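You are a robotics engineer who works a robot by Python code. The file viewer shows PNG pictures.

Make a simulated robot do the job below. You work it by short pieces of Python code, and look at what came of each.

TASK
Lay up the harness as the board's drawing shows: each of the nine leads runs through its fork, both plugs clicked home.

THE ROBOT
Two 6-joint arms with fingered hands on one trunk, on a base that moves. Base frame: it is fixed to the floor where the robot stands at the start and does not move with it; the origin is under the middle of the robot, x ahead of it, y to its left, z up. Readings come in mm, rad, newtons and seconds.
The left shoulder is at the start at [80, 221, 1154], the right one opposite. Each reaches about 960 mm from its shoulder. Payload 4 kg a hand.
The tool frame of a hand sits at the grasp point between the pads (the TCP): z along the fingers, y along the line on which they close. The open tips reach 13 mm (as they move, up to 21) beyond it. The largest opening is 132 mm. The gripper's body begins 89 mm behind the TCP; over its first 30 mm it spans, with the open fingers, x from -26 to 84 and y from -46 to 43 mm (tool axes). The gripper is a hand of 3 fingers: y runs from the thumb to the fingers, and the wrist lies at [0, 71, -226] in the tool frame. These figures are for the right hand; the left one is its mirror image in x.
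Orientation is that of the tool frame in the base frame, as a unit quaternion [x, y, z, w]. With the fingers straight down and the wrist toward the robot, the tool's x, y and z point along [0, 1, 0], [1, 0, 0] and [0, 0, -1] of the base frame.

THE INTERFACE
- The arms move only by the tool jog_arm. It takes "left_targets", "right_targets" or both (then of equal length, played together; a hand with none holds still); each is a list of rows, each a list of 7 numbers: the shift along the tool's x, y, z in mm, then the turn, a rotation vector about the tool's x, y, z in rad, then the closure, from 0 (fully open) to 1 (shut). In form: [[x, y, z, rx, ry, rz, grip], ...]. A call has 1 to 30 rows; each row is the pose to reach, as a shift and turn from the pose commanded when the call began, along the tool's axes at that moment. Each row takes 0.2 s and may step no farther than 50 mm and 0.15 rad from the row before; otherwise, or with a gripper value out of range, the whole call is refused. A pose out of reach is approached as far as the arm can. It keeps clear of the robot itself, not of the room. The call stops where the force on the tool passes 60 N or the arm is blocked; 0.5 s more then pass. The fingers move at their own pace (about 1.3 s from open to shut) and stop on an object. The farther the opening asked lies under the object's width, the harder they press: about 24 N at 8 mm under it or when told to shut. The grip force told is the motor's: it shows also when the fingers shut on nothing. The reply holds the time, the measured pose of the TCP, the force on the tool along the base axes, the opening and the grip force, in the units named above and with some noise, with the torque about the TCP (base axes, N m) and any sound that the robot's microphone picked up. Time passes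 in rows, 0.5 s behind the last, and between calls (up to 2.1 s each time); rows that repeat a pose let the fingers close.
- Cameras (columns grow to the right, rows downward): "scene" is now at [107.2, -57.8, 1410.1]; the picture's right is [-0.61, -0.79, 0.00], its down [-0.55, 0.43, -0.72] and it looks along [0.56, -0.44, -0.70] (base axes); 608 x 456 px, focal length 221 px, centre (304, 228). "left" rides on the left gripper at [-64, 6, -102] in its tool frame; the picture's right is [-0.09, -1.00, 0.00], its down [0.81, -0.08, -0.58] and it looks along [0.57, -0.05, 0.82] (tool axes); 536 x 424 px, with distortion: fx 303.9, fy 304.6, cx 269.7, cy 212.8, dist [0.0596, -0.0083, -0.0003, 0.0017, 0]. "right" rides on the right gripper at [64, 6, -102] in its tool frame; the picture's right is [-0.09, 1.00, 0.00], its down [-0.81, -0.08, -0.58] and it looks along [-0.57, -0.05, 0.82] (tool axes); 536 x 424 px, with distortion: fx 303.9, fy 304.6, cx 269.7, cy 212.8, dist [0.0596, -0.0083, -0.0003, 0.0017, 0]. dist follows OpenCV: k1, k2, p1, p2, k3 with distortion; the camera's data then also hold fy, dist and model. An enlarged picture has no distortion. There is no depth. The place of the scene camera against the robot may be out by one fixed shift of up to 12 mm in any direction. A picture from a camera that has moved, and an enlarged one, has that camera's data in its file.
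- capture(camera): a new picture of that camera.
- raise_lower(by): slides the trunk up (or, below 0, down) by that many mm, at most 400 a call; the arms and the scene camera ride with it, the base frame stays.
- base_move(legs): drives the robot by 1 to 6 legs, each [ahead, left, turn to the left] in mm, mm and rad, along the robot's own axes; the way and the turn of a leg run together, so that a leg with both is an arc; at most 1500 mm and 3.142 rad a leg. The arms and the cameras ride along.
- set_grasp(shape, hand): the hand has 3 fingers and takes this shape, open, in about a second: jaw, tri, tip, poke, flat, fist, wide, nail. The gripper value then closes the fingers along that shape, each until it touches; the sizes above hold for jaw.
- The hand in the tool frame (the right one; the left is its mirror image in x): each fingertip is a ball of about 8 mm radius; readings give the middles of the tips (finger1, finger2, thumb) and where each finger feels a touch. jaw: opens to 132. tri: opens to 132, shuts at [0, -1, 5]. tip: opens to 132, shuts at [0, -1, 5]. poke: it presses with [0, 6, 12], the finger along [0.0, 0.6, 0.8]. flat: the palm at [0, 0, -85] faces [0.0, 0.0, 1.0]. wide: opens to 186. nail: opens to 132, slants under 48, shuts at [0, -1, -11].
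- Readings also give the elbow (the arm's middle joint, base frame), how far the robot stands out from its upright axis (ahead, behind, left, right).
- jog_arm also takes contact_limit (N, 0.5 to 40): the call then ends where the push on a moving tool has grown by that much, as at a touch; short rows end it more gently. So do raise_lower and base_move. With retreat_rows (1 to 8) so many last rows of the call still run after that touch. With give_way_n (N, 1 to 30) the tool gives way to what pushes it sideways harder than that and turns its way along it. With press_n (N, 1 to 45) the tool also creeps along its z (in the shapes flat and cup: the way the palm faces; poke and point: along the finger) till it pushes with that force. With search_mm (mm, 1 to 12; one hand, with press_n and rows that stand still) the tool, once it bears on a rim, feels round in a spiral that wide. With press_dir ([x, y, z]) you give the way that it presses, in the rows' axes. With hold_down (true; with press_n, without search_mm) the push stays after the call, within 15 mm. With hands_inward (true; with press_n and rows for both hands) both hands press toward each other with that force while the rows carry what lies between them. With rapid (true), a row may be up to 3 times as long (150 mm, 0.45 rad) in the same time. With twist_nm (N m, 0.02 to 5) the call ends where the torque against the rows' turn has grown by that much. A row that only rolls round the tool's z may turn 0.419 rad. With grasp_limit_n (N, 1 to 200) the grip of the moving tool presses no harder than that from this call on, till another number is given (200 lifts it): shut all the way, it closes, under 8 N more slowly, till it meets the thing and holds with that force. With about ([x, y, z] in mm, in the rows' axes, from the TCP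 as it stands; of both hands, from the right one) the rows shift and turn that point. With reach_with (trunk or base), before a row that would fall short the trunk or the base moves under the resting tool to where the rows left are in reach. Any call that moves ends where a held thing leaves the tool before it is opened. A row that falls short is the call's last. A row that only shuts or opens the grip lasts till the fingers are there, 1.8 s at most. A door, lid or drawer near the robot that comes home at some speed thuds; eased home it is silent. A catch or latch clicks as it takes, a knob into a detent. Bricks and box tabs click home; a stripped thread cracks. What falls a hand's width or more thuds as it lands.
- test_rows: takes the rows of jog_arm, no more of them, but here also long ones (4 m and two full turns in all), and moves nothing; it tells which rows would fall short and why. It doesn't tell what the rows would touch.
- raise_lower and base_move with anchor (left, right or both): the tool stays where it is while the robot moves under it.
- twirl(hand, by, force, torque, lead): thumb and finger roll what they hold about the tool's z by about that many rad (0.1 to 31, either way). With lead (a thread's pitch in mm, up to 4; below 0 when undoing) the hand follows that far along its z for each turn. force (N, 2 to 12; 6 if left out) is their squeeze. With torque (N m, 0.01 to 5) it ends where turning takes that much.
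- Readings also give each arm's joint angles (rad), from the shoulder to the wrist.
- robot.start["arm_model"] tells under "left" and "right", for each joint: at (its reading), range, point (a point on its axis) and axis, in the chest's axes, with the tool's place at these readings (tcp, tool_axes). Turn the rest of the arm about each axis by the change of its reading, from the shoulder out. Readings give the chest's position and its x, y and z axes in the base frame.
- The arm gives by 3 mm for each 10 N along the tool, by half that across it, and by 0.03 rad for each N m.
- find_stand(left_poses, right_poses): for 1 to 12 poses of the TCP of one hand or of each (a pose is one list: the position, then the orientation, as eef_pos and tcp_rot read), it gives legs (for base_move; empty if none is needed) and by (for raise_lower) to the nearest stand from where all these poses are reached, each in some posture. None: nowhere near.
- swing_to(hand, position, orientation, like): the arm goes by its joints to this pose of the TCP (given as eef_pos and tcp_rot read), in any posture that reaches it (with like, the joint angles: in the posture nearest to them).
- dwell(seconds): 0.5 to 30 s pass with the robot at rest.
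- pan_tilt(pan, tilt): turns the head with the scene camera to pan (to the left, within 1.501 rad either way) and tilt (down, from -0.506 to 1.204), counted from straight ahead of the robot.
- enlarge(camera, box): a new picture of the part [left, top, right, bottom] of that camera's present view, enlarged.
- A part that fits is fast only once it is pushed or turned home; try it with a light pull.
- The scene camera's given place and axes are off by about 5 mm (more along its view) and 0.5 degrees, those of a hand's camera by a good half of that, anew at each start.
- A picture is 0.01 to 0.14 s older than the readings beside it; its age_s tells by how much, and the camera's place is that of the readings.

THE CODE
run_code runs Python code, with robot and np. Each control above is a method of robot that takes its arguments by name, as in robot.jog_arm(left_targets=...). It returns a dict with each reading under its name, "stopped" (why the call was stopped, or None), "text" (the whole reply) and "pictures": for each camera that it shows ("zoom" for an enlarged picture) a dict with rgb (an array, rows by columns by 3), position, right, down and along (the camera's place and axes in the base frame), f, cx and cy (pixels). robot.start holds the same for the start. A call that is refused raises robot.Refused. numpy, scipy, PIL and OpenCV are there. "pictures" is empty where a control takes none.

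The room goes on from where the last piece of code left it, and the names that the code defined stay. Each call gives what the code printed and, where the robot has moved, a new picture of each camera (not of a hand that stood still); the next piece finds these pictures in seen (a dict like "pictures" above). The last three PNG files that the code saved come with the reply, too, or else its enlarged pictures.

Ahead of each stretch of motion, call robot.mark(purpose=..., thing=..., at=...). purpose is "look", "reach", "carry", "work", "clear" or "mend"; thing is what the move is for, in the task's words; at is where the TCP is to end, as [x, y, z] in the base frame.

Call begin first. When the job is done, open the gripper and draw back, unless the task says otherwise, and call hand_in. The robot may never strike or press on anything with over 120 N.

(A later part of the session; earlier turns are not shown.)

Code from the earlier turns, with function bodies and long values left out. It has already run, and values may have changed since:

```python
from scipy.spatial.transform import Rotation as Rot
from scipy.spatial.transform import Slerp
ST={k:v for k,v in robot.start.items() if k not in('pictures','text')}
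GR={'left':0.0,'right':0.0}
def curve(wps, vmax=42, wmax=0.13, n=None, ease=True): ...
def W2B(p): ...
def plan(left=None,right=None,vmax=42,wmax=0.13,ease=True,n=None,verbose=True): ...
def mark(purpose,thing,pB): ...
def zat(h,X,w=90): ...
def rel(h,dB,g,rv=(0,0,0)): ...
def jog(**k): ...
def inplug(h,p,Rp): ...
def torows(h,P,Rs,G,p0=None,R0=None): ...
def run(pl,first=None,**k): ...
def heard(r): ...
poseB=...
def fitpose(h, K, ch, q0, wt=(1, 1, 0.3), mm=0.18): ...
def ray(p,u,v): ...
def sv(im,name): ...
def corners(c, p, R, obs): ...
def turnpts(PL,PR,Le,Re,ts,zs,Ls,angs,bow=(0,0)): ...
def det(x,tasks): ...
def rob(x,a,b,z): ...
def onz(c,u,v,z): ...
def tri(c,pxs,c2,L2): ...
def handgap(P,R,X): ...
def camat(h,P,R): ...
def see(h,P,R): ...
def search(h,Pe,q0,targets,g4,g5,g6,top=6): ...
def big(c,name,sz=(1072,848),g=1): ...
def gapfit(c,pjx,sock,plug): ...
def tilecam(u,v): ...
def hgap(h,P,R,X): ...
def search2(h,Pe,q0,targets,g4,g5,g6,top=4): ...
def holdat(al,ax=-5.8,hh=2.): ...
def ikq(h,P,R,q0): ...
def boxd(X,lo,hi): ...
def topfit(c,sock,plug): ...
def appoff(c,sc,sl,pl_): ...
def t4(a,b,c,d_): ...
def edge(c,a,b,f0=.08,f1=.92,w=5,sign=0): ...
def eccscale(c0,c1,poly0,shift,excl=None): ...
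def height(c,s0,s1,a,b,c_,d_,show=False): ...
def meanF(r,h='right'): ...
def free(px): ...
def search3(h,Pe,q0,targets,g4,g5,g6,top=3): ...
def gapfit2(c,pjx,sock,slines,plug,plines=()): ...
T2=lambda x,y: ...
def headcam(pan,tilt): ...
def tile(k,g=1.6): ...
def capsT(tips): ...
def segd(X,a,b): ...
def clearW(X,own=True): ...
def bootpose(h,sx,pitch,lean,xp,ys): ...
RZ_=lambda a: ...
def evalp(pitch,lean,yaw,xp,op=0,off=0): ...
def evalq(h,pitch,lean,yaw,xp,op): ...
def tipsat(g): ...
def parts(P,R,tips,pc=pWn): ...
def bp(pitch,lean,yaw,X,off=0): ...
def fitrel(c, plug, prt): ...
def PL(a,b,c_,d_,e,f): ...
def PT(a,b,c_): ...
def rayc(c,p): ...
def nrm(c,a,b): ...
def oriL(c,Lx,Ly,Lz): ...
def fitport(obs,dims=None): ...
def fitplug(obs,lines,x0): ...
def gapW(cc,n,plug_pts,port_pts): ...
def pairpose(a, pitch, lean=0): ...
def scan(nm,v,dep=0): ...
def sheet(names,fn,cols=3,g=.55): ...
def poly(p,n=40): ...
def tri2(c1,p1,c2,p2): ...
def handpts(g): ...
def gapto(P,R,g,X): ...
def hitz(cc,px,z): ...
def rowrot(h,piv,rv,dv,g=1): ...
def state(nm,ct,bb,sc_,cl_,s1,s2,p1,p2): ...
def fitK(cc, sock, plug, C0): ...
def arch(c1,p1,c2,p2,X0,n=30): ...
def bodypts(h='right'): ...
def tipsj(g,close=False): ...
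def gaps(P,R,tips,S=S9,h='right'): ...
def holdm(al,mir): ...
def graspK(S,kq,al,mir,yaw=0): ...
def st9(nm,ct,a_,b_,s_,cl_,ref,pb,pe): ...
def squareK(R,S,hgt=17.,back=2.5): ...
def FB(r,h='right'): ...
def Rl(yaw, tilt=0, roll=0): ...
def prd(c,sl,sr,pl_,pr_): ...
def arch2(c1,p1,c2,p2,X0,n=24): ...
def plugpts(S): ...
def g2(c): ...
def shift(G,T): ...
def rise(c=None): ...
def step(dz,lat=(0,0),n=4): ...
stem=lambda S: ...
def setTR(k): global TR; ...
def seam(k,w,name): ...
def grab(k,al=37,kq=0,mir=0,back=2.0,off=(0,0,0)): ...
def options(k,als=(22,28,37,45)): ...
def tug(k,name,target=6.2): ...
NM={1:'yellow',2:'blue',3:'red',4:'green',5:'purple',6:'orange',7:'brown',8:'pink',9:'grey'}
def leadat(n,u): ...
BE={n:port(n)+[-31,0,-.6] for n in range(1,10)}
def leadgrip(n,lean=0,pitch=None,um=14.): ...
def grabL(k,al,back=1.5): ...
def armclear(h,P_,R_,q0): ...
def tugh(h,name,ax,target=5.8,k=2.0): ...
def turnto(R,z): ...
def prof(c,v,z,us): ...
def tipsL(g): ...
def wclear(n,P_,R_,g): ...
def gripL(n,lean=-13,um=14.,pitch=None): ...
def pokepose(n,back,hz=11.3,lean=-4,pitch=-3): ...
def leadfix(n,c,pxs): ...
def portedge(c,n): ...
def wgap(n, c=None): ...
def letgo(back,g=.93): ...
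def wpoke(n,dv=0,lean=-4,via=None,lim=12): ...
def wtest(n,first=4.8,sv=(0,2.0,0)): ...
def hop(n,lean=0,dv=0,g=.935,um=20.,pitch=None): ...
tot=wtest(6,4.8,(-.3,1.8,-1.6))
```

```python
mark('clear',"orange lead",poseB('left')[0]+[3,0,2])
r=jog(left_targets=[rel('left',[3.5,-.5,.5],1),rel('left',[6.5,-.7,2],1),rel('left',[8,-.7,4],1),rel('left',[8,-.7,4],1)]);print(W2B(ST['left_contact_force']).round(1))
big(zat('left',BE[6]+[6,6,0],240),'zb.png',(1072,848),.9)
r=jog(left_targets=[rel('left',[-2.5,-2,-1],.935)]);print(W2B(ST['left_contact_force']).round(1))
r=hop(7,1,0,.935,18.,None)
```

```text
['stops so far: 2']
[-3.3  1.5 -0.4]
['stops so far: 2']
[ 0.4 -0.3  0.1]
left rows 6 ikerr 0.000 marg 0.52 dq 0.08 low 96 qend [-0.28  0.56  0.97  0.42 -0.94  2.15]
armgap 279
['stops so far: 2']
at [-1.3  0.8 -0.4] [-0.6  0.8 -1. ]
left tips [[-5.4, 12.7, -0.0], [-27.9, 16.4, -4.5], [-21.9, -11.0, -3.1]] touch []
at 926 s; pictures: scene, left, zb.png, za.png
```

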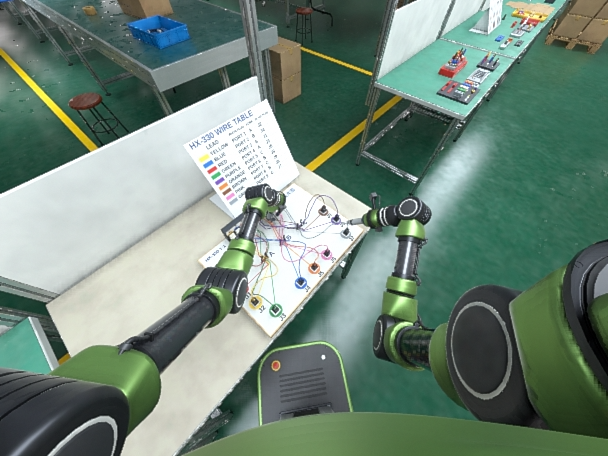

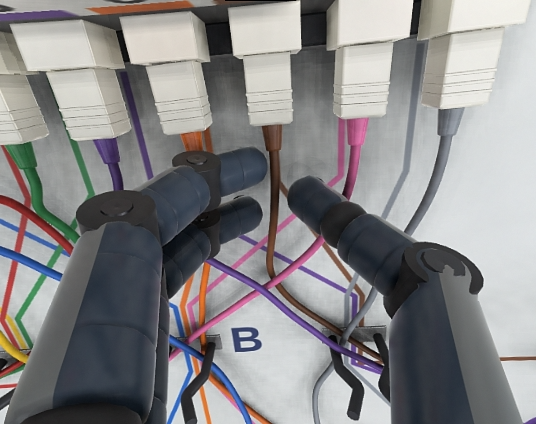

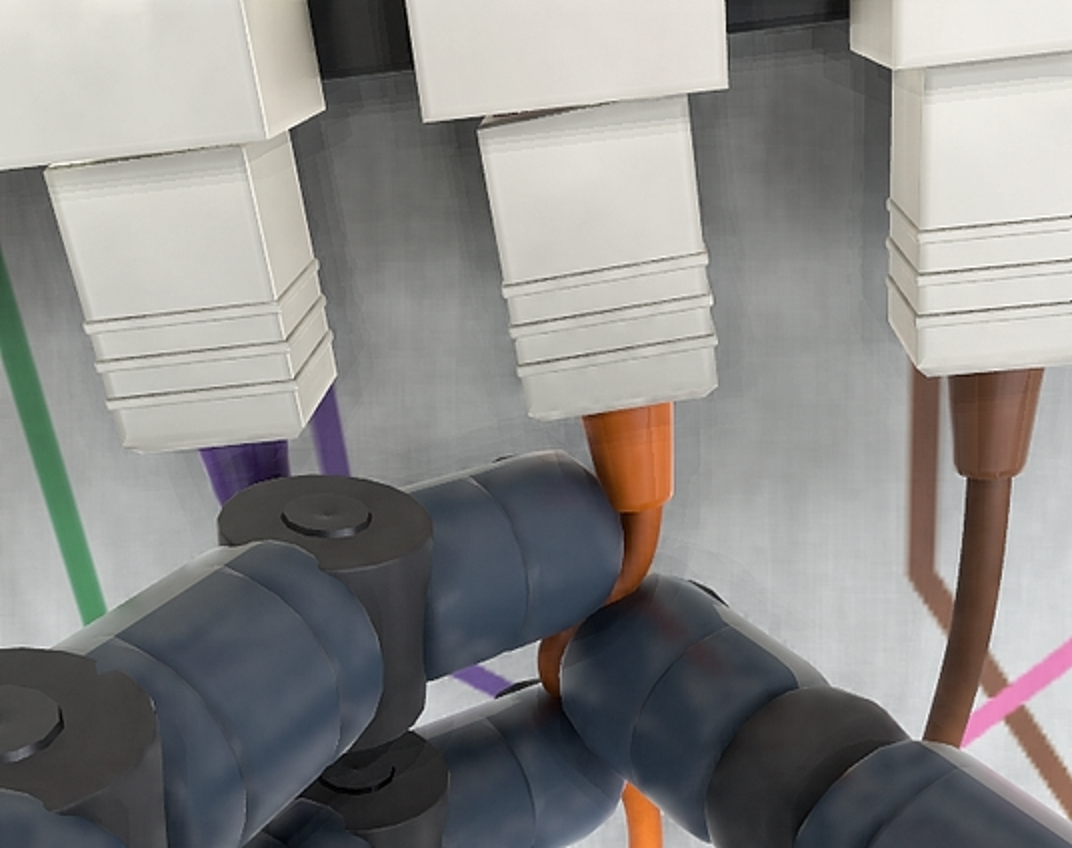

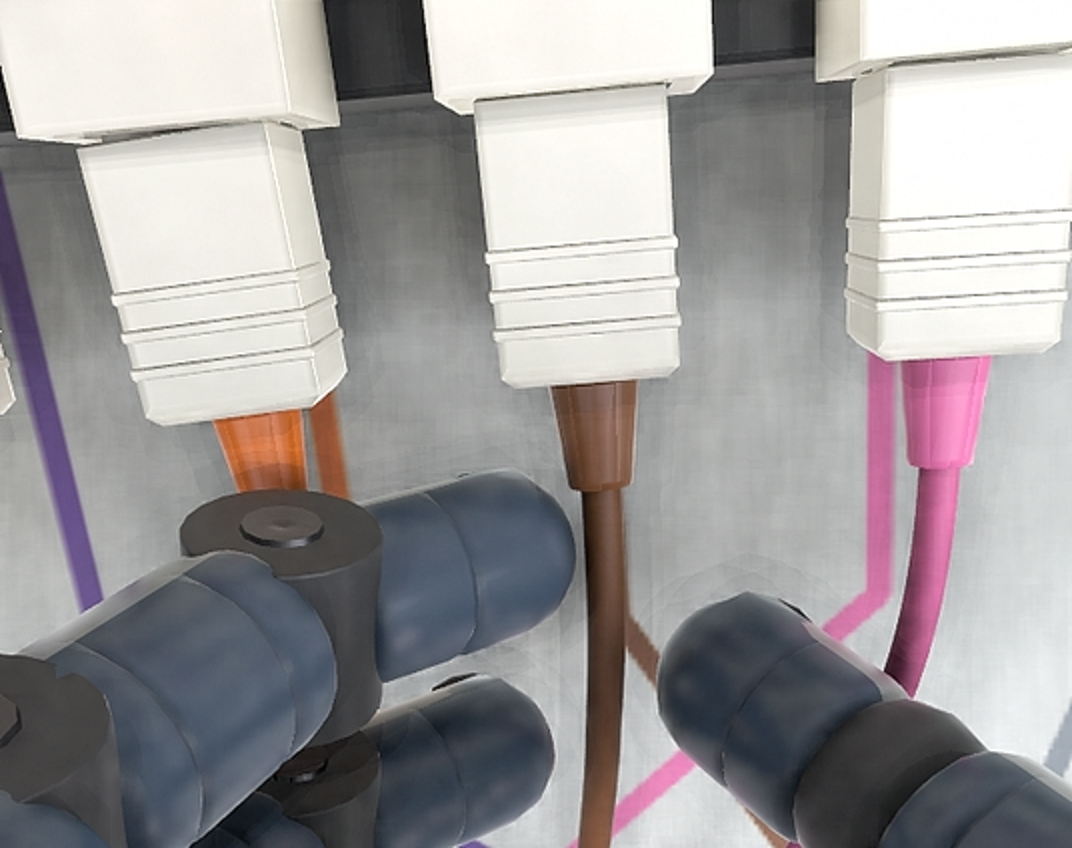

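```python
tot=wtest(7,4.4,(-.3,2.8,1.2));print(tot)
```

```text
['stops so far: 2']
left tips [[-7.2, 9.8, 0.5], [-30.6, 11.5, -3.8], [-21.4, -1.5, -0.9]] touch []
['stops so far: 2']
7 f0 [ 1.7  2.  -0.1] pull [ 5.  -0.1  0.5] [4.6 0.8 0.7] gap 18.95 20.65 []
2.880789211924588
at 929 s; pictures: scene, left, zb.png
```

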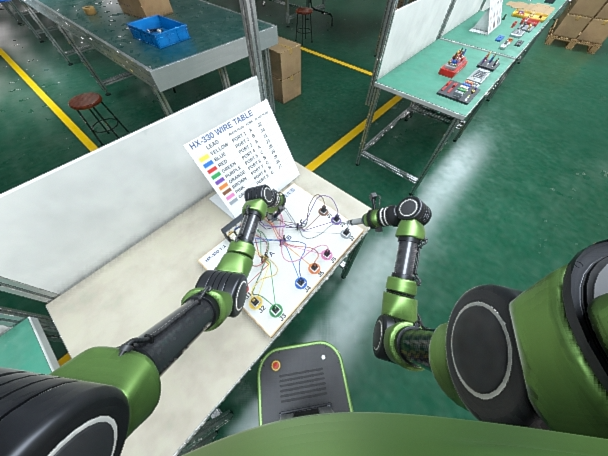

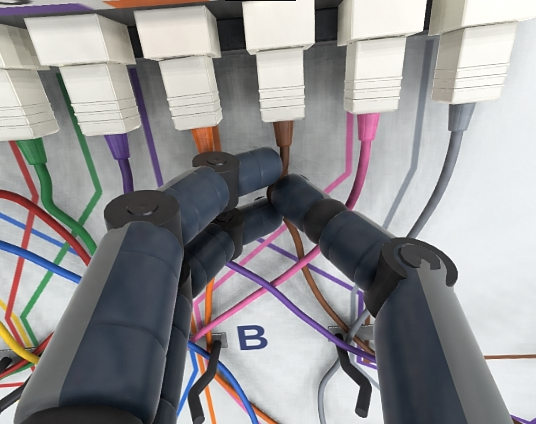

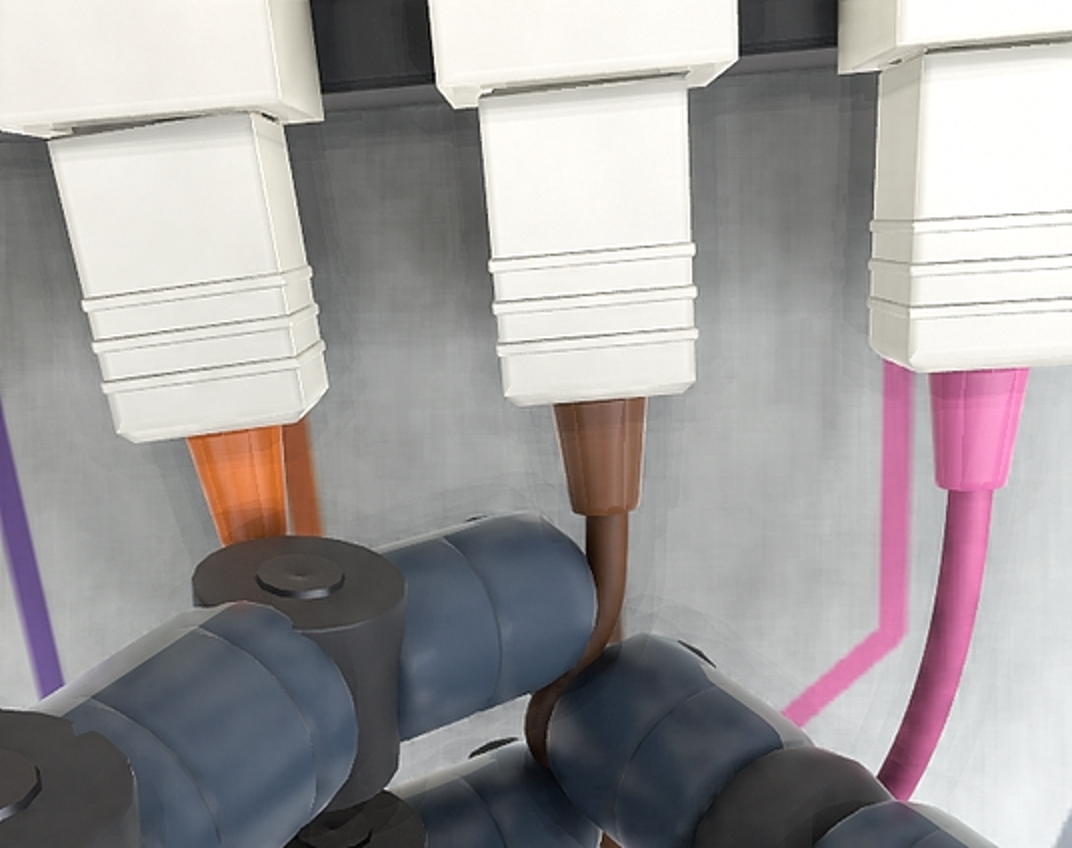

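```python
mark('clear',"brown lead",poseB('left')[0]+[2,0,0])
r=jog(left_targets=[rel('left',[2.4,-.3,.3],1),rel('left',[4.4,-.8,.6],1),rel('left',[4.4,-3,.6],.935)]);print(W2B(ST['left_contact_force']).round(1))
r=hop(8,1,0,.935,19.,None)
```

```text
['stops so far: 2']
[-0.5  0.2  0.1]
left rows 6 ikerr 0.000 marg 0.25 dq 0.15 low 99 qend [-0.28  0.72  0.7   0.52 -0.91  2.05]
armgap 273
['stops so far: 2']
at [ 1.1  0.2 -0.4] [-0.5 -0.1  0.3]
left tips [[-3.2, 12.1, -0.5], [-26.1, 18.0, -3.1], [-21.5, -10.3, -1.7]] touch []
at 933 s; pictures: scene, left, za.png
```

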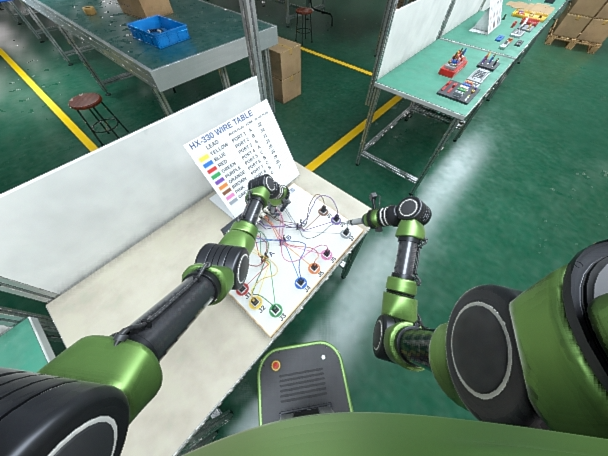

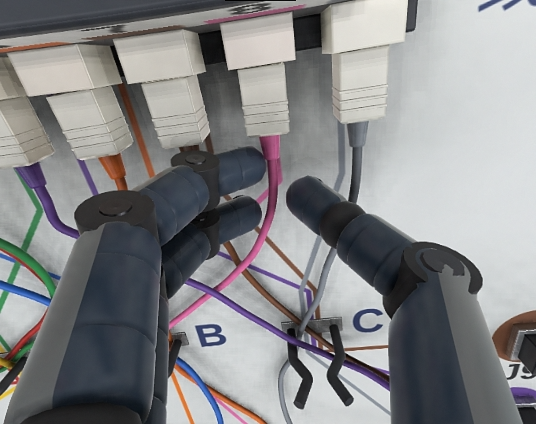

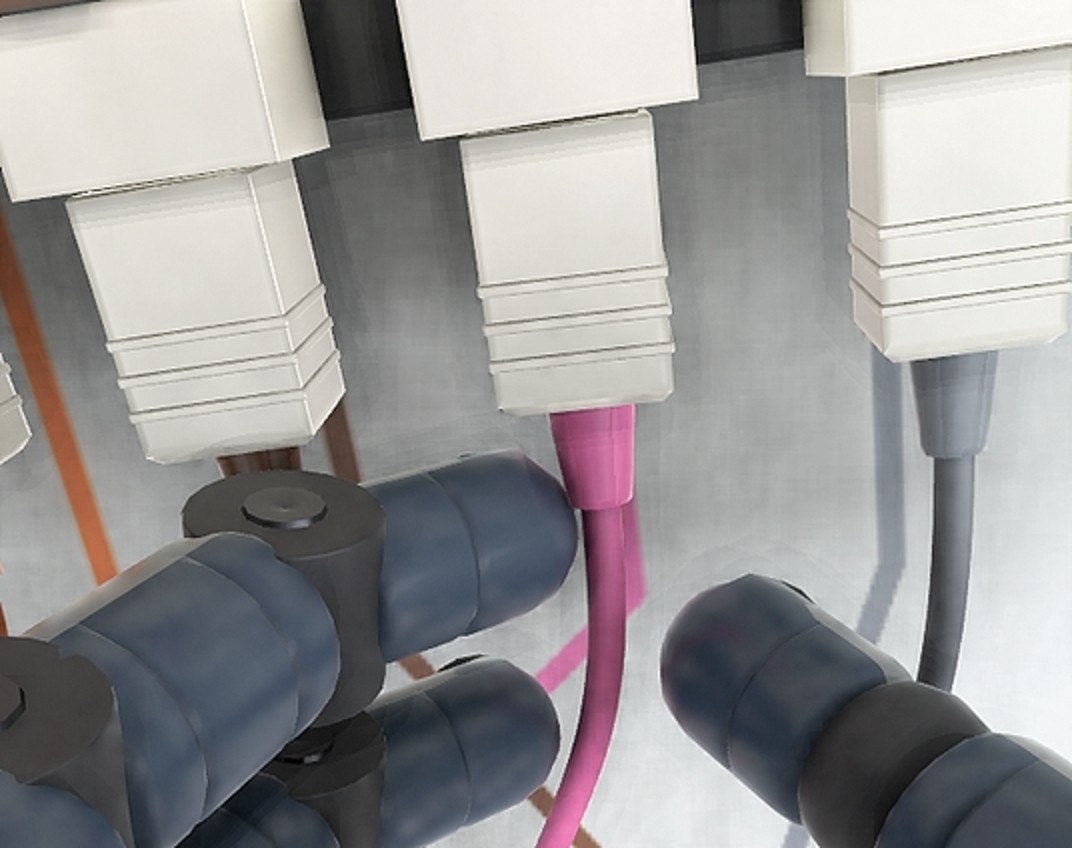

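```python
tot=wtest(8,4.4,(-2.2,3.6,1.2));print(tot)
```

```text
['stops so far: 2']
left tips [[-6.6, 10.5, 2.7], [-29.9, 14.2, 1.2], [-21.6, -0.7, 3.8]] touch []
['stops so far: 2']
8 f0 [ 3.7  0.7 -0.3] pull [ 5.4 -0.6  0. ] [6.1 0.5 0.6] gap 20.65 20.1 []
1.7000000000000002
at 935 s; pictures: scene, left, zb.png
```

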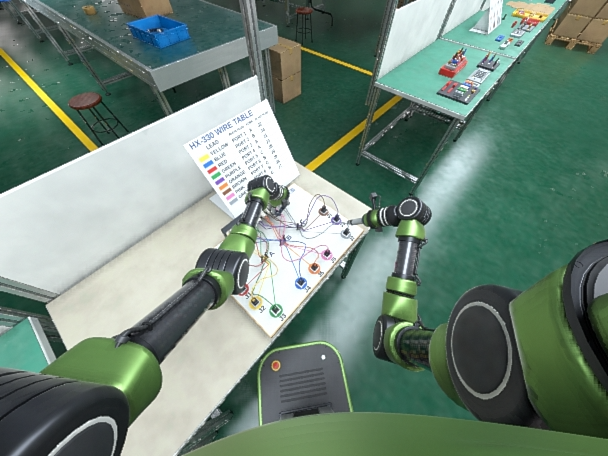

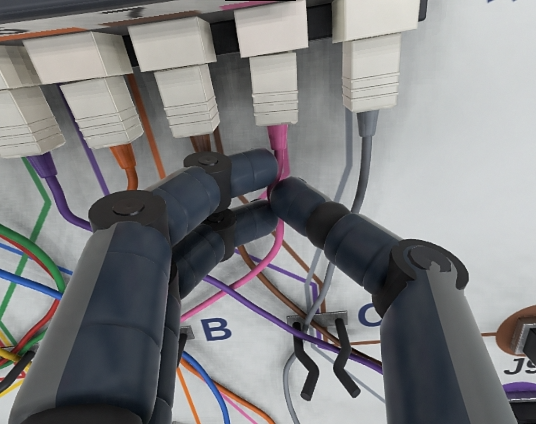

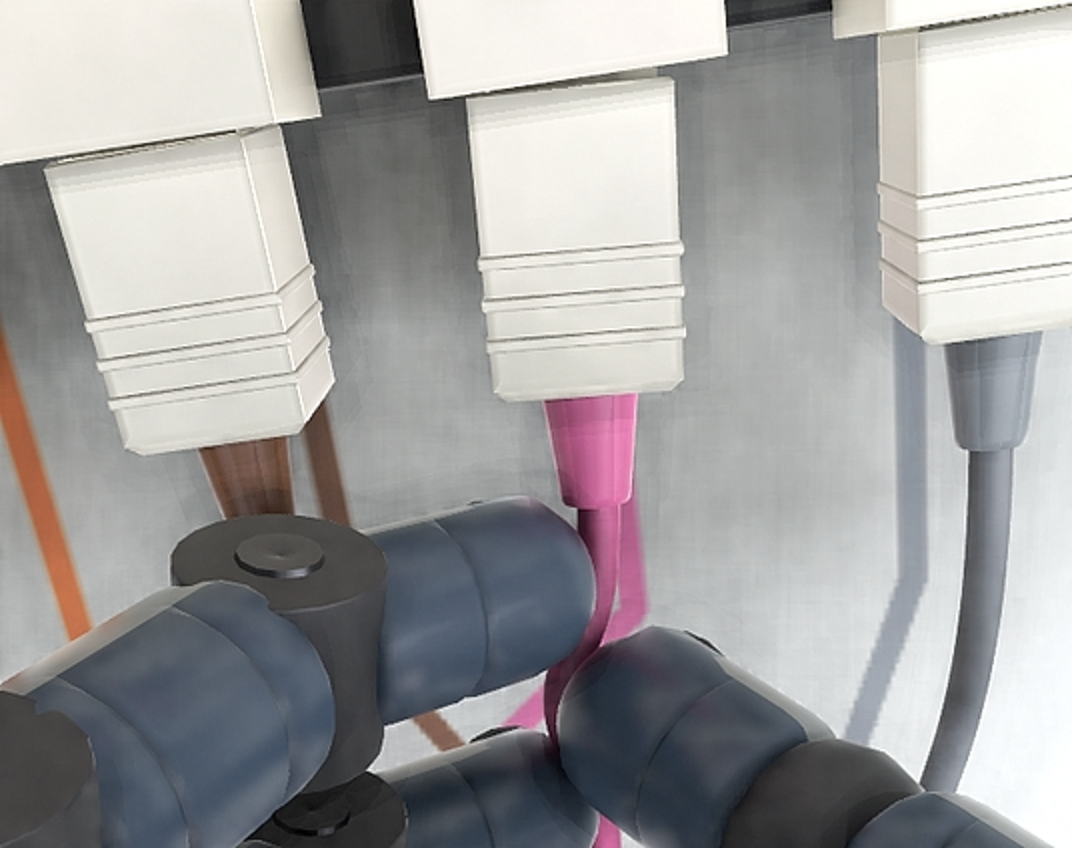

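```python
mark('clear',"pink lead",poseB('left')[0]+[2,0,0])
r=jog(left_targets=[rel('left',[2.6,-1,0],1),rel('left',[4.8,-2.2,0],1),rel('left',[4.8,-3.6,0],.935)]);print(W2B(ST['left_contact_force']).round(1))
for lean in(0,-3,-6):
    P_,R_=gripL(9,lean,20.);plan(left=[(P_,R_,.935)])
r=hop(9,-5,0,.94,20.,None)
```

```text
['stops so far: 2']
[ 0.7 -0.1  0.6]
left rows 3 ikerr 0.000 marg 0.07 dq 0.09 low 94 qend [-0.34  0.8   0.52  0.42 -0.68  2.16]
armgap 250
left rows 3 ikerr 0.000 marg 0.16 dq 0.08 low 94 qend [-0.33  0.75  0.61  0.48 -0.69  2.11]
armgap 255
left rows 3 ikerr 0.000 marg 0.23 dq 0.08 low 94 qend [-0.32  0.7   0.68  0.55 -0.69  2.06]
armgap 260
left rows 6 ikerr 0.000 marg 0.21 dq 0.11 low 94 qend [-0.32  0.72  0.66  0.53 -0.69  2.08]
armgap 257
['stops so far: 2']
at [-1.3 -0.   1.9] [-0.6  0.2  1.4]
left tips [[-7.1, 10.1, -1.3], [-31.8, 13.7, -5.7], [-23.6, -12.7, -0.7]] touch []
at 938 s; pictures: scene, left, za.png
```

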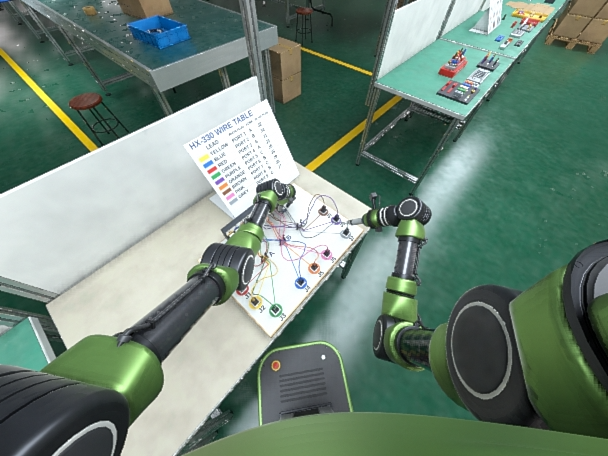

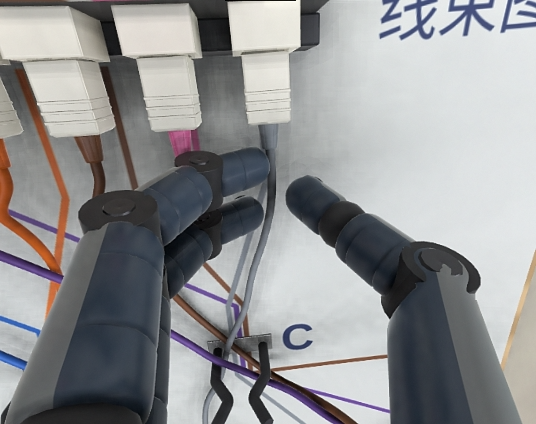

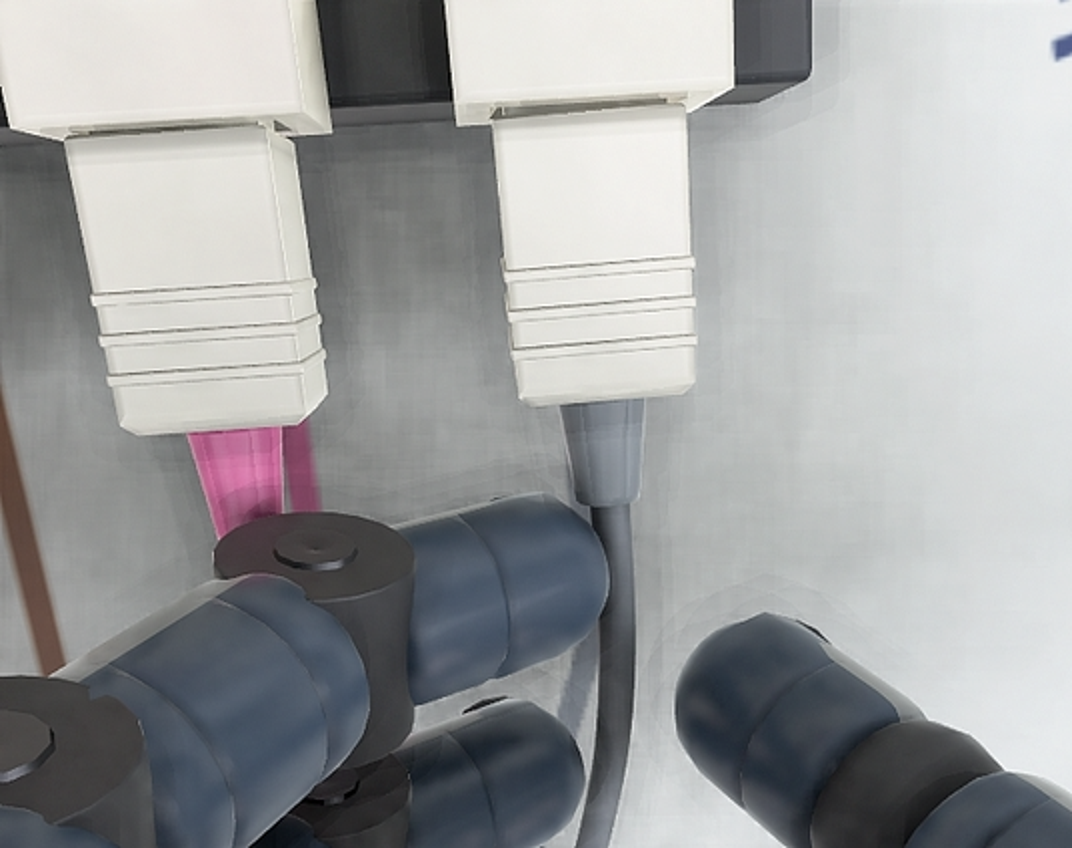

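```python
tot=wtest(9,4.4,(0,4.2,-.6));print(tot)
```

```text
['stops so far: 2']
left tips [[-5.9, 9.4, -2.1], [-30.2, 10.9, -7.5], [-21.6, -2.5, -4.0]] touch []
['stops so far: 2']
9 f0 [1.2 1.  1.4] pull [5.4 0.2 1. ] [5.4 0.5 1.9] gap 20.85 20.6 []
3.3558569352988603
at 941 s; pictures: scene, left, zb.png
```

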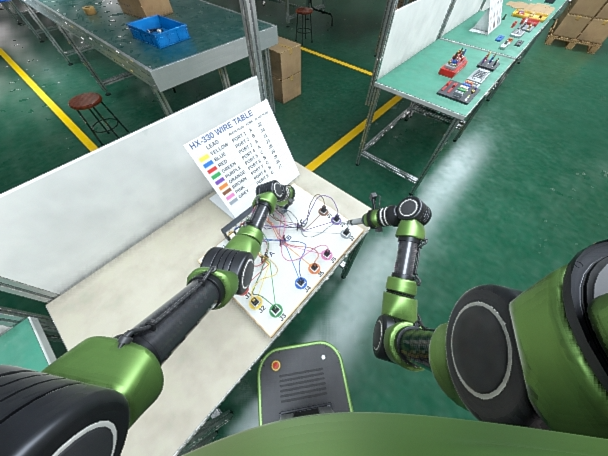

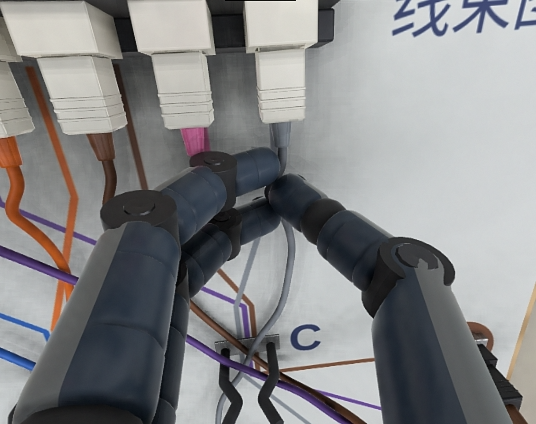

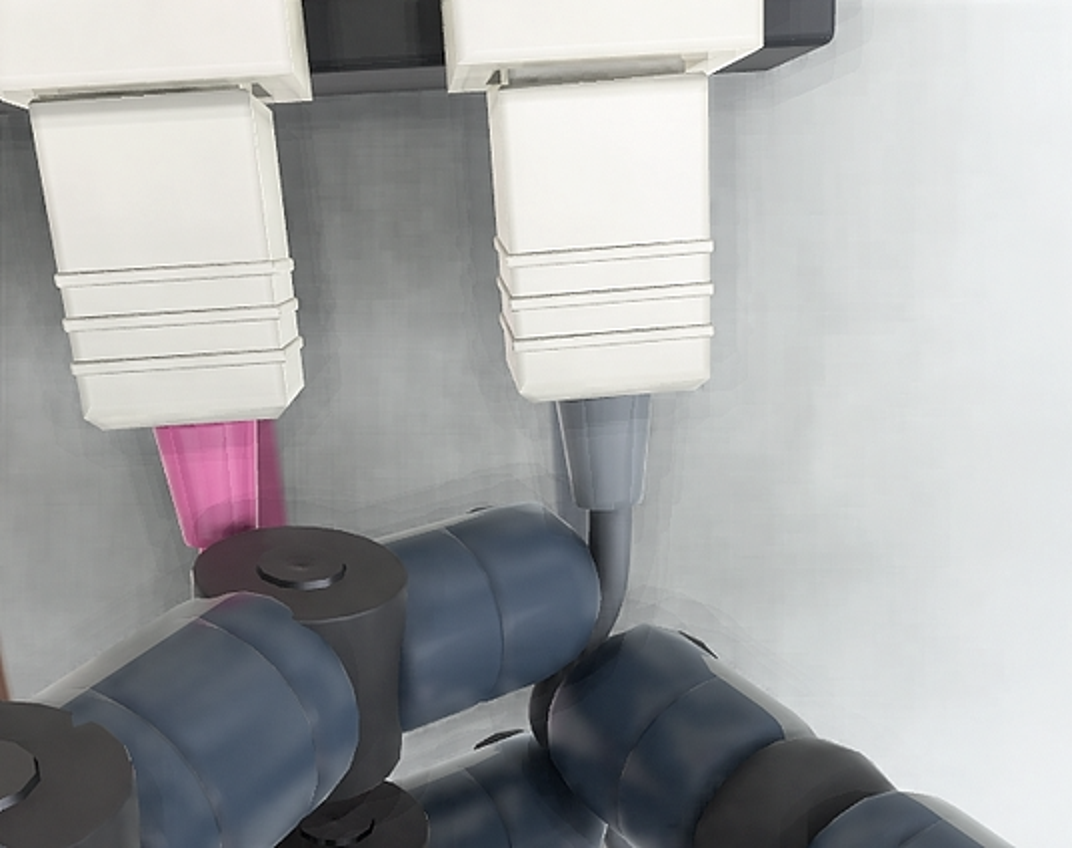

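```python
def wpoke(n,dv=0,lean=-4,via=None,lim=12,hz=10.3,back=4):
    P0,R0=poseB('left');Pk,Rk=pokepose(n,back,hz,lean);Pk=Pk+[0,dv,0]
    mark('reach',NM[n]+" lead's white plug in port %d"%n,Pk)
    w=via if via is not None else [(P0-R0[:,2]*12,R0,.935)]
    r=run(plan(left=w+[(Pk+[-1.5,0,2.5],Rk,.945),(Pk,Rk,.945)],vmax=14,verbose=False));inplug('left',BE[n],np.eye(3));print(W2B(ST['left_contact_force']).round(1))
    e=Pk-poseB('left')[0];e[0]=0;e=np.clip(e,-2,2)*.7
    mark('work',NM[n]+" lead's white plug in port %d, press flush"%n,Pk+[9,0,0])
    r=jog(left_targets=[rel('left',np.array([16,0,0.])*x+e,.945) for x in(.2,.4,.6,.8,1,1)],contact_limit=lim);inplug('left',BE[n],np.eye(3));print(W2B(ST['left_contact_force']).round(1),heard(r))
    return r
for lean in(-4,-7):
    Pk,Rk=pokepose(9,-8,10.3,lean);plan(left=[(Pk,Rk,.945)])
mark('clear',"grey lead",poseB('left')[0]+[2,0,0])
r=jog(left_targets=[rel('left',[2.6,-.3,.5],1),rel('left',[4.6,-.8,1],1),rel('left',[4.6,-2.6,1],.935)]);print(W2B(ST['left_contact_force']).round(1))
r=wpoke(9,dv=2.5,lean=-7,hz=10.)
big(zat('left',BE[9]+[12,10,0],240),'zb.png',(1072,848),.9)
```

```text
left rows 4 ikerr 0.084 marg -0.24 dq 0.40 low 98 qend [-0.25  0.89  0.43  0.6  -0.77  2.25]
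armgap 265
left rows 4 ikerr 0.073 marg -0.16 dq 0.24 low 98 qend [-0.24  0.89  0.41  0.69 -0.73  2.16]
armgap 265
['stops so far: 2']
[-0.5 -0.4 -0.5]
['stops so far: 2']
left tips [[-0.3, 2.6, 11.0], [-24.6, 2.1, 11.3], [-12.3, -21.2, 15.3]] touch []
[ 0.5  0.1 -0.1]
['left hand out of reach, approached as far as the arm can: row 2 (row 2: the arm is stretched; short by 4.0 mm and 0.0 rad)', 'stops so far: 2']
left tips [[3.3, 5.9, 11.3], [-21.0, 5.4, 11.6], [-8.7, -17.9, 15.6]] touch []
[-0.1  0.6  0.4] []
at 945 s; pictures: scene, left, zb.png
```

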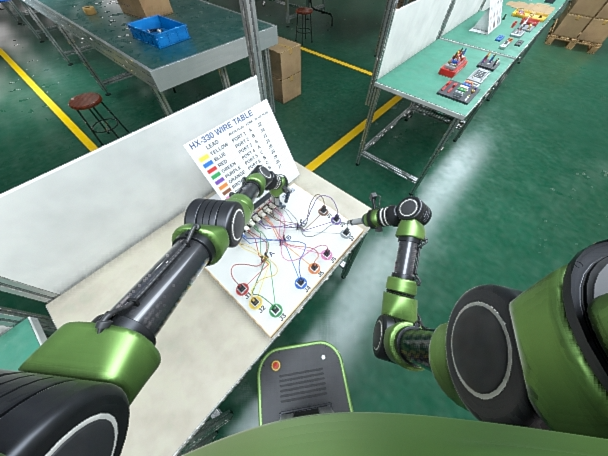

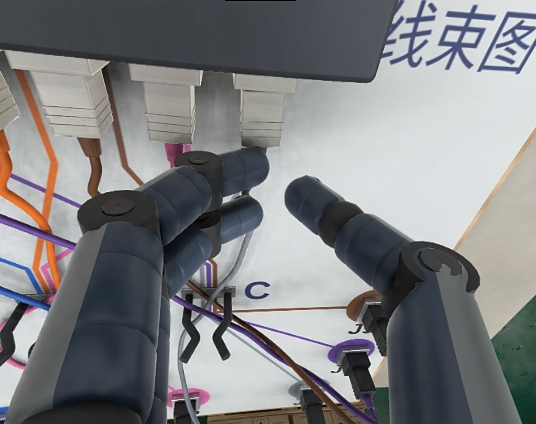

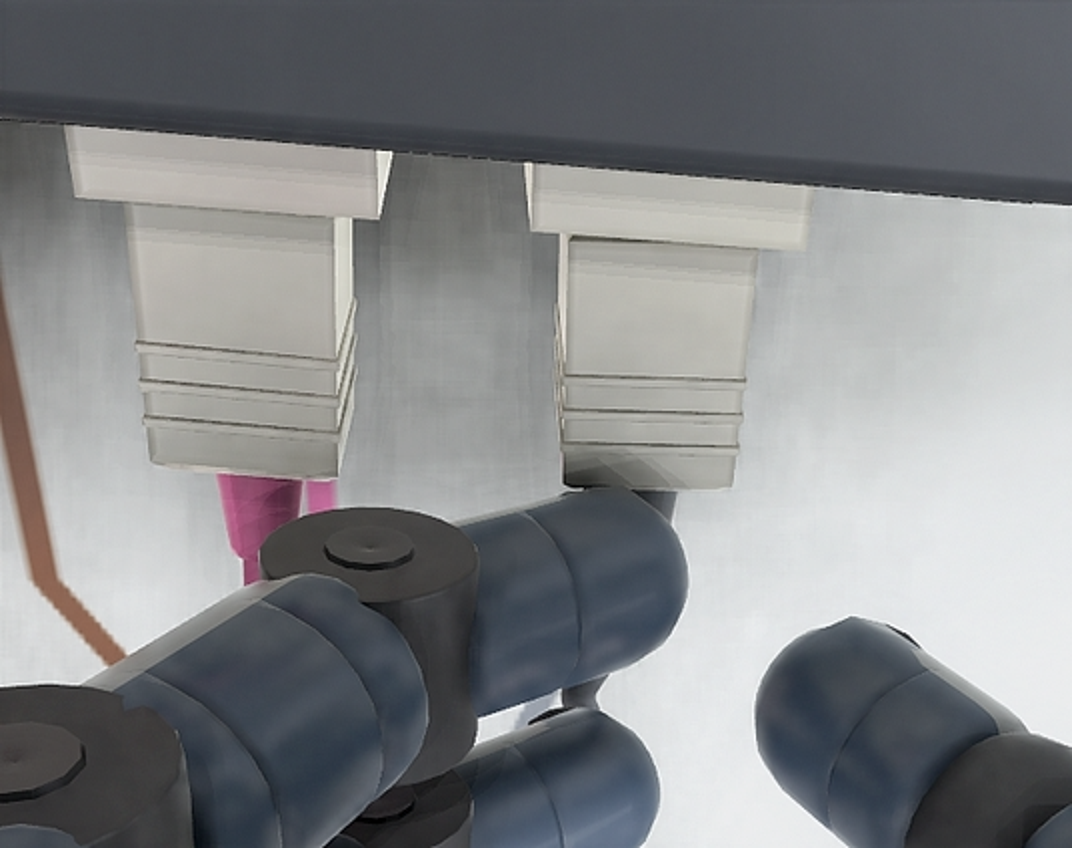

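```python
for n in (9,8,7):
  for lean,pitch in((-4,-3),(-7,3),(-7,7),(-10,7),(-10,11)):
    Pk,Rk=pokepose(n,-12,10.,lean,pitch);Pk=Pk+[0,2,0];print(n,lean,pitch,end=' ');plan(left=[(Pk,Rk,.945)])
```

```text
9 -4 -3 left rows 2 ikerr 0.090 marg -0.42 dq 0.15 low 121 qend [-0.24  1.08  0.03  0.77 -0.62  2.03]
armgap 303
9 -7 3 left rows 3 ikerr 0.004 marg -0.24 dq 0.03 low 112 qend [-0.26  0.97  0.21  0.77 -0.59  1.98]
armgap 296
9 -7 7 left rows 3 ikerr 1.978 marg -0.42 dq 4.84 low 113 qend [-0.13  1.26  0.3   0.77 -1.74 -3.  ]
armgap 291
9 -10 7 left rows 3 ikerr 1.352 marg -0.42 dq 4.82 low 117 qend [-0.23  1.03  0.21  0.79 -0.56 -3.  ]
armgap 259
9 -10 11 left rows 4 ikerr 1.387 marg -0.41 dq 4.85 low 113 qend [-0.25  1.    0.27  0.71 -0.54 -3.  ]
armgap 252
8 -4 -3 left rows 3 ikerr 0.044 marg -0.42 dq 0.09 low 113 qend [-0.21  1.07  0.03  0.86 -0.64  1.91]
armgap 303
8 -7 3 left rows 3 ikerr 1.347 marg -0.22 dq 4.99 low 131 qend [-0.2   1.    0.28  0.73 -0.68 -3.  ]
armgap 258
8 -7 7 left rows 3 ikerr 1.333 marg -0.16 dq 4.99 low 127 qend [-0.23  0.89  0.49  0.6  -0.71 -3.  ]
armgap 259
8 -10 7 left rows 3 ikerr 1.378 marg -0.21 dq 4.99 low 127 qend [-0.22  0.83  0.59  0.64 -0.73 -3.  ]
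armgap 256
8 -10 11 left rows 4 ikerr 1.352 marg -0.17 dq 4.99 low 126 qend [-0.25  0.75  0.73  0.55 -0.73 -3.  ]
armgap 258
7 -4 -3 left rows 3 ikerr 1.285 marg -0.29 dq 4.99 low 128 qend [-0.15  1.03  0.22  0.76 -0.78 -3.  ]
armgap 261
7 -7 3 left rows 3 ikerr 1.315 marg -0.21 dq 4.99 low 124 qend [-0.18  0.78  0.7   0.61 -0.86 -3.  ]
armgap 264
7 -7 7 left rows 3 ikerr 1.182 marg -0.11 dq 4.99 low 124 qend [-0.21  0.71  0.82  0.53 -0.85 -3.  ]
armgap 260
7 -10 7 left rows 3 ikerr 1.253 marg -0.17 dq 4.99 low 125 qend [-0.19  0.68  0.86  0.59 -0.84 -3.  ]
armgap 261
7 -10 11 left rows 4 ikerr 1.247 marg -0.17 dq 4.99 low 125 qend [-0.22  0.63  0.94  0.53 -0.82 -3.  ]
armgap 258
at 945 s; pictures: none, as the robot has not moved
```

```python
P0,R0=poseB('left')
for n,lean,pitch in((9,-7,5),(9,-9,8),(9,-9,11),(8,-6,6)):
    Pk,Rk=pokepose(n,-14,10.,lean,pitch);Pk=Pk+[0,2,0]
    rows=torows('left',[Pk],[Rk],[.945],P0,R0)
    t=robot.test_rows(left_targets=rows);print(n,lean,pitch,t['text'][:300])
```

```text
9 -7 5 every row is in reach
left fingertips at the last pose, as now bent (base frame): [[582.0, -961.0, 912.0], [559.0, -954.0, 910.0], [563.0, -981.0, 915.0]]
9 -9 8 every row is in reach
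left fingertips at the last pose, as now bent (base frame): [[582.0, -961.0, 912.0], [559.0, -954.0, 908.0], [563.0, -980.0, 915.0]]
9 -9 11 every row is in reach
left fingertips at the last pose, as now bent (base frame): [[582.0, -961.0, 912.0], [559.0, -954.0, 907.0], [563.0, -980.0, 914.0]]
8 -6 6 every row is in reach
left fingertips at the last pose, as now bent (base frame): [[591.0, -931.0, 912.0], [569.0, -923.0, 909.0], [572.0, -950.0, 914.0]]
at 945 s; pictures: scene
```

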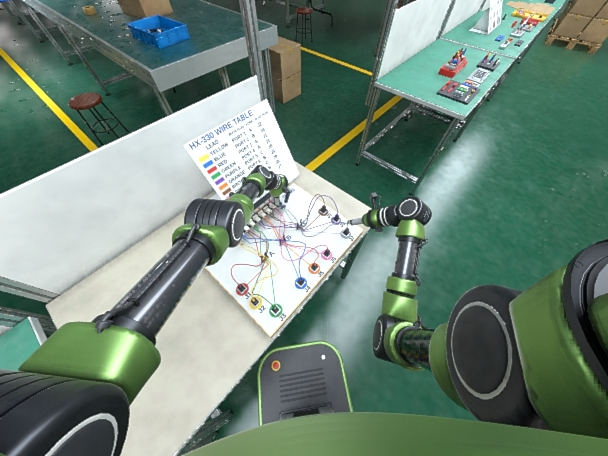

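```python
def wpoke(n,dv=0,lean=-4,pitch=7,via=(),lim=12,hz=10.2,back=4,vmax=14):
    P0,R0=poseB('left');Pk,Rk=pokepose(n,back,hz,lean,pitch);Pk=Pk+[0,dv,0]
    mark('reach',NM[n]+" lead's white plug in port %d"%n,Pk)
    P,Rs,G=curve([(P0,R0,GR['left'])]+list(via)+[(Pk,Rk,.945)],vmax,.08,None,True)
    r=jog(left_targets=torows('left',P,Rs,G,P0,R0));inplug('left',BE[n],np.eye(3));print(W2B(ST['left_contact_force']).round(1))
    e=Pk-poseB('left')[0];print('err',e.round(1));e[0]=0;e=np.clip(e,-3,3)*.75
    mark('work',NM[n]+" lead's white plug in port %d, press flush"%n,Pk+[9,0,0])
    r=jog(left_targets=[rel('left',np.array([17,0,0.])*x+e,.945) for x in(.2,.4,.6,.8,1,1)],contact_limit=lim);inplug('left',BE[n],np.eye(3));print(W2B(ST['left_contact_force']).round(1),heard(r))
    return r
r=wpoke(9,dv=2.5,lean=-8,pitch=8,back=4)
big(zat('left',BE[9]+[12,10,0],240),'zb.png',(1072,848),.9)
```

```text
['stops so far: 2']
left tips [[-2.6, 2.8, 12.4], [-26.6, 2.2, 8.5], [-15.1, -21.0, 14.9]] touch []
[-0.3  0.5  0.3]
err [ 1.8 -0.4 -1.3]
['stops so far: 2', "stopped in row 6 (left hand): the force on the tool changed by as much as was asked; the commanded pose now lies on the row's line, as far along as the tool got"]
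left tips [[5.3, 2.4, 11.4], [-18.8, 1.7, 7.9], [-7.1, -21.4, 14.0]] touch [[9.8, -0.9, 4.3], None, None]
[-5.9  0.7  3.4] []
at 948 s; pictures: scene, left, zb.png
```

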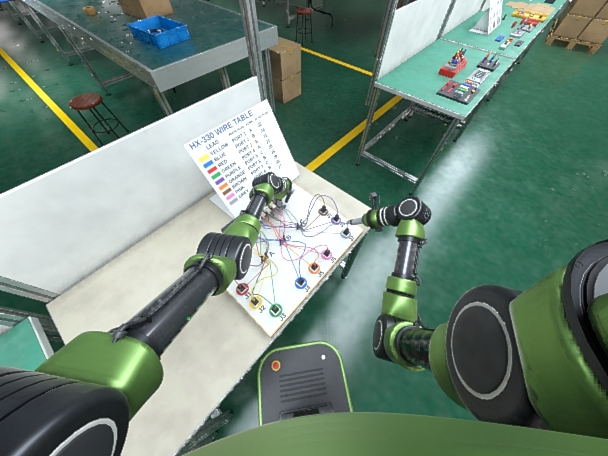

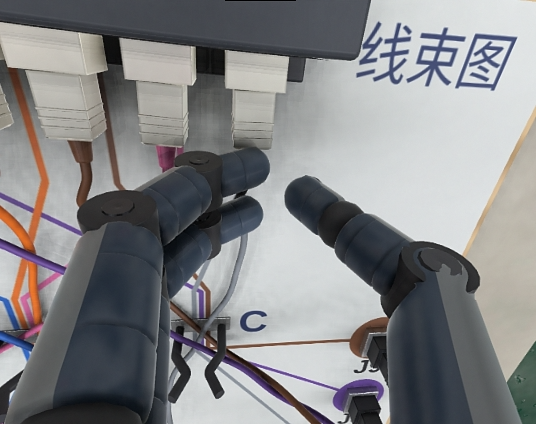

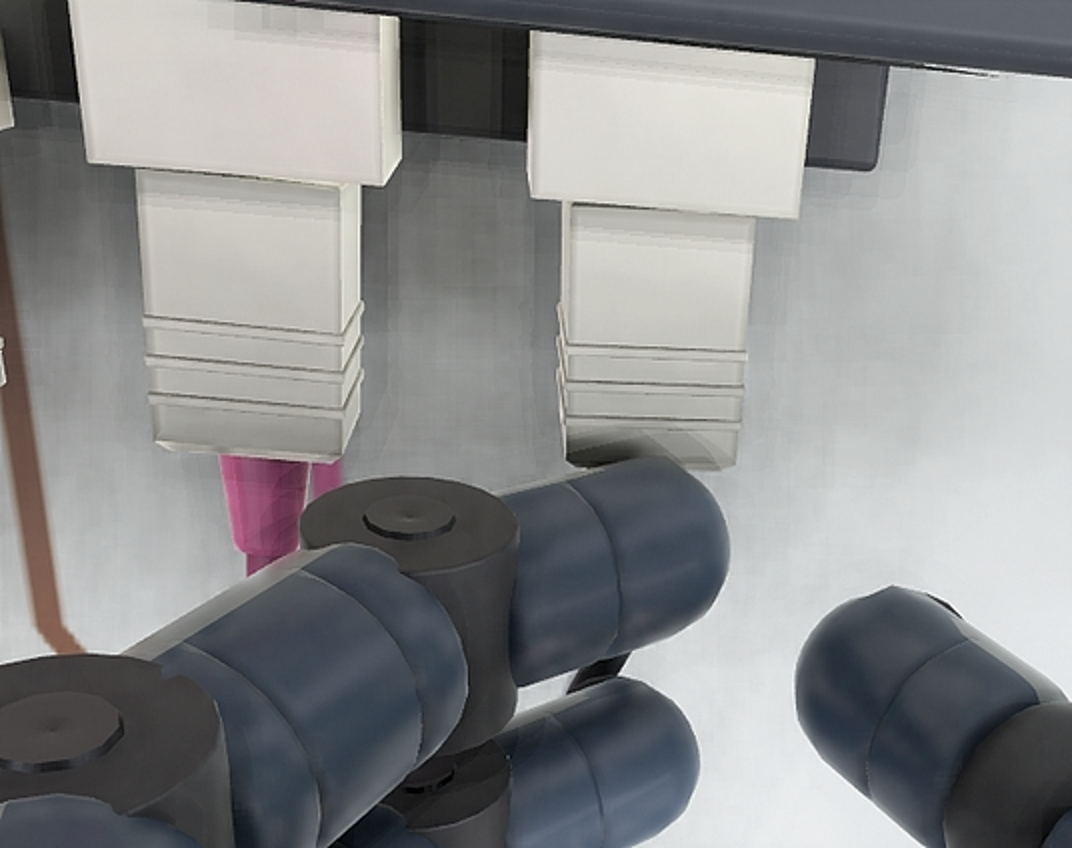

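```python
def wnext(n,dv=0,lean=-4,pitch=2,lim=12,hz=10.4,back=4):
    P0,R0=poseB('left');Pk,Rk=pokepose(n,back,hz,lean,pitch);Pk=Pk+[0,dv,0];P0c=P0+[1.5,0,-1.3];sl=Slerp([0,1],Rot.from_matrix([R0,Rk]))
    mark('reach',NM[n]+" lead's white plug in port %d"%n,Pk)
    Pa,Ra=pokepose(n,back+2,hz+4,lean,pitch)
    w=[(P0c,R0,GR['left']),(P0+[-8,2,4],sl(.15).as_matrix(),.945),(Pa+[0,dv-4,0],Rk,.945),(Pk,Rk,.945)]
    P,Rs,G=curve(w,16,.08,None,True);rows=torows('left',P,Rs,G,P0c,R0)
    Pe=Pk+[14,0,0];t=robot.test_rows(left_targets=rows+torows('left',[Pe],[Rk],[.945],P0c,R0))['text']
    if not t.startswith('every'): print(t);return
    r=jog(left_targets=rows);inplug('left',BE[n],np.eye(3));print(W2B(ST['left_contact_force']).round(1))
    e=Pk-poseB('left')[0];print('err',e.round(1));e[0]=0;e=np.clip(e,-3,3)*.7
    mark('work',NM[n]+" lead's white plug in port %d, press flush"%n,Pk+[9,0,0])
    r=jog(left_targets=[rel('left',np.array([17,0,0.])*x+e,.945) for x in(.2,.4,.6,.8,1,1)],contact_limit=lim);inplug('left',BE[n],np.eye(3));print(W2B(ST['left_contact_force']).round(1),heard(r))
    big(zat('left',BE[n]+[12,-10,0],260),'zb.png',(1072,848),.9);return r
r=wnext(8,dv=0,lean=-6,pitch=5)
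```

```text
['stops so far: 2']
left tips [[-2.8, -0.7, 13.7], [-26.2, -2.0, 10.2], [-14.4, -25.4, 15.4]] touch []
[ 0.   0.2 -0.2]
err [ 1.4  1.3 -1.8]
['stops so far: 2', "stopped in row 6 (left hand): the force on the tool changed by as much as was asked; the commanded pose now lies on the row's line, as far along as the tool got"]
left tips [[4.5, 1.1, 12.1], [-19.5, 0.7, 9.4], [-7.7, -22.7, 14.3]] touch [[8.9, 0.4, 6.8], None, None]
[-4.8 -1.   2.5] []
at 952 s; pictures: scene, left, zb.png
```

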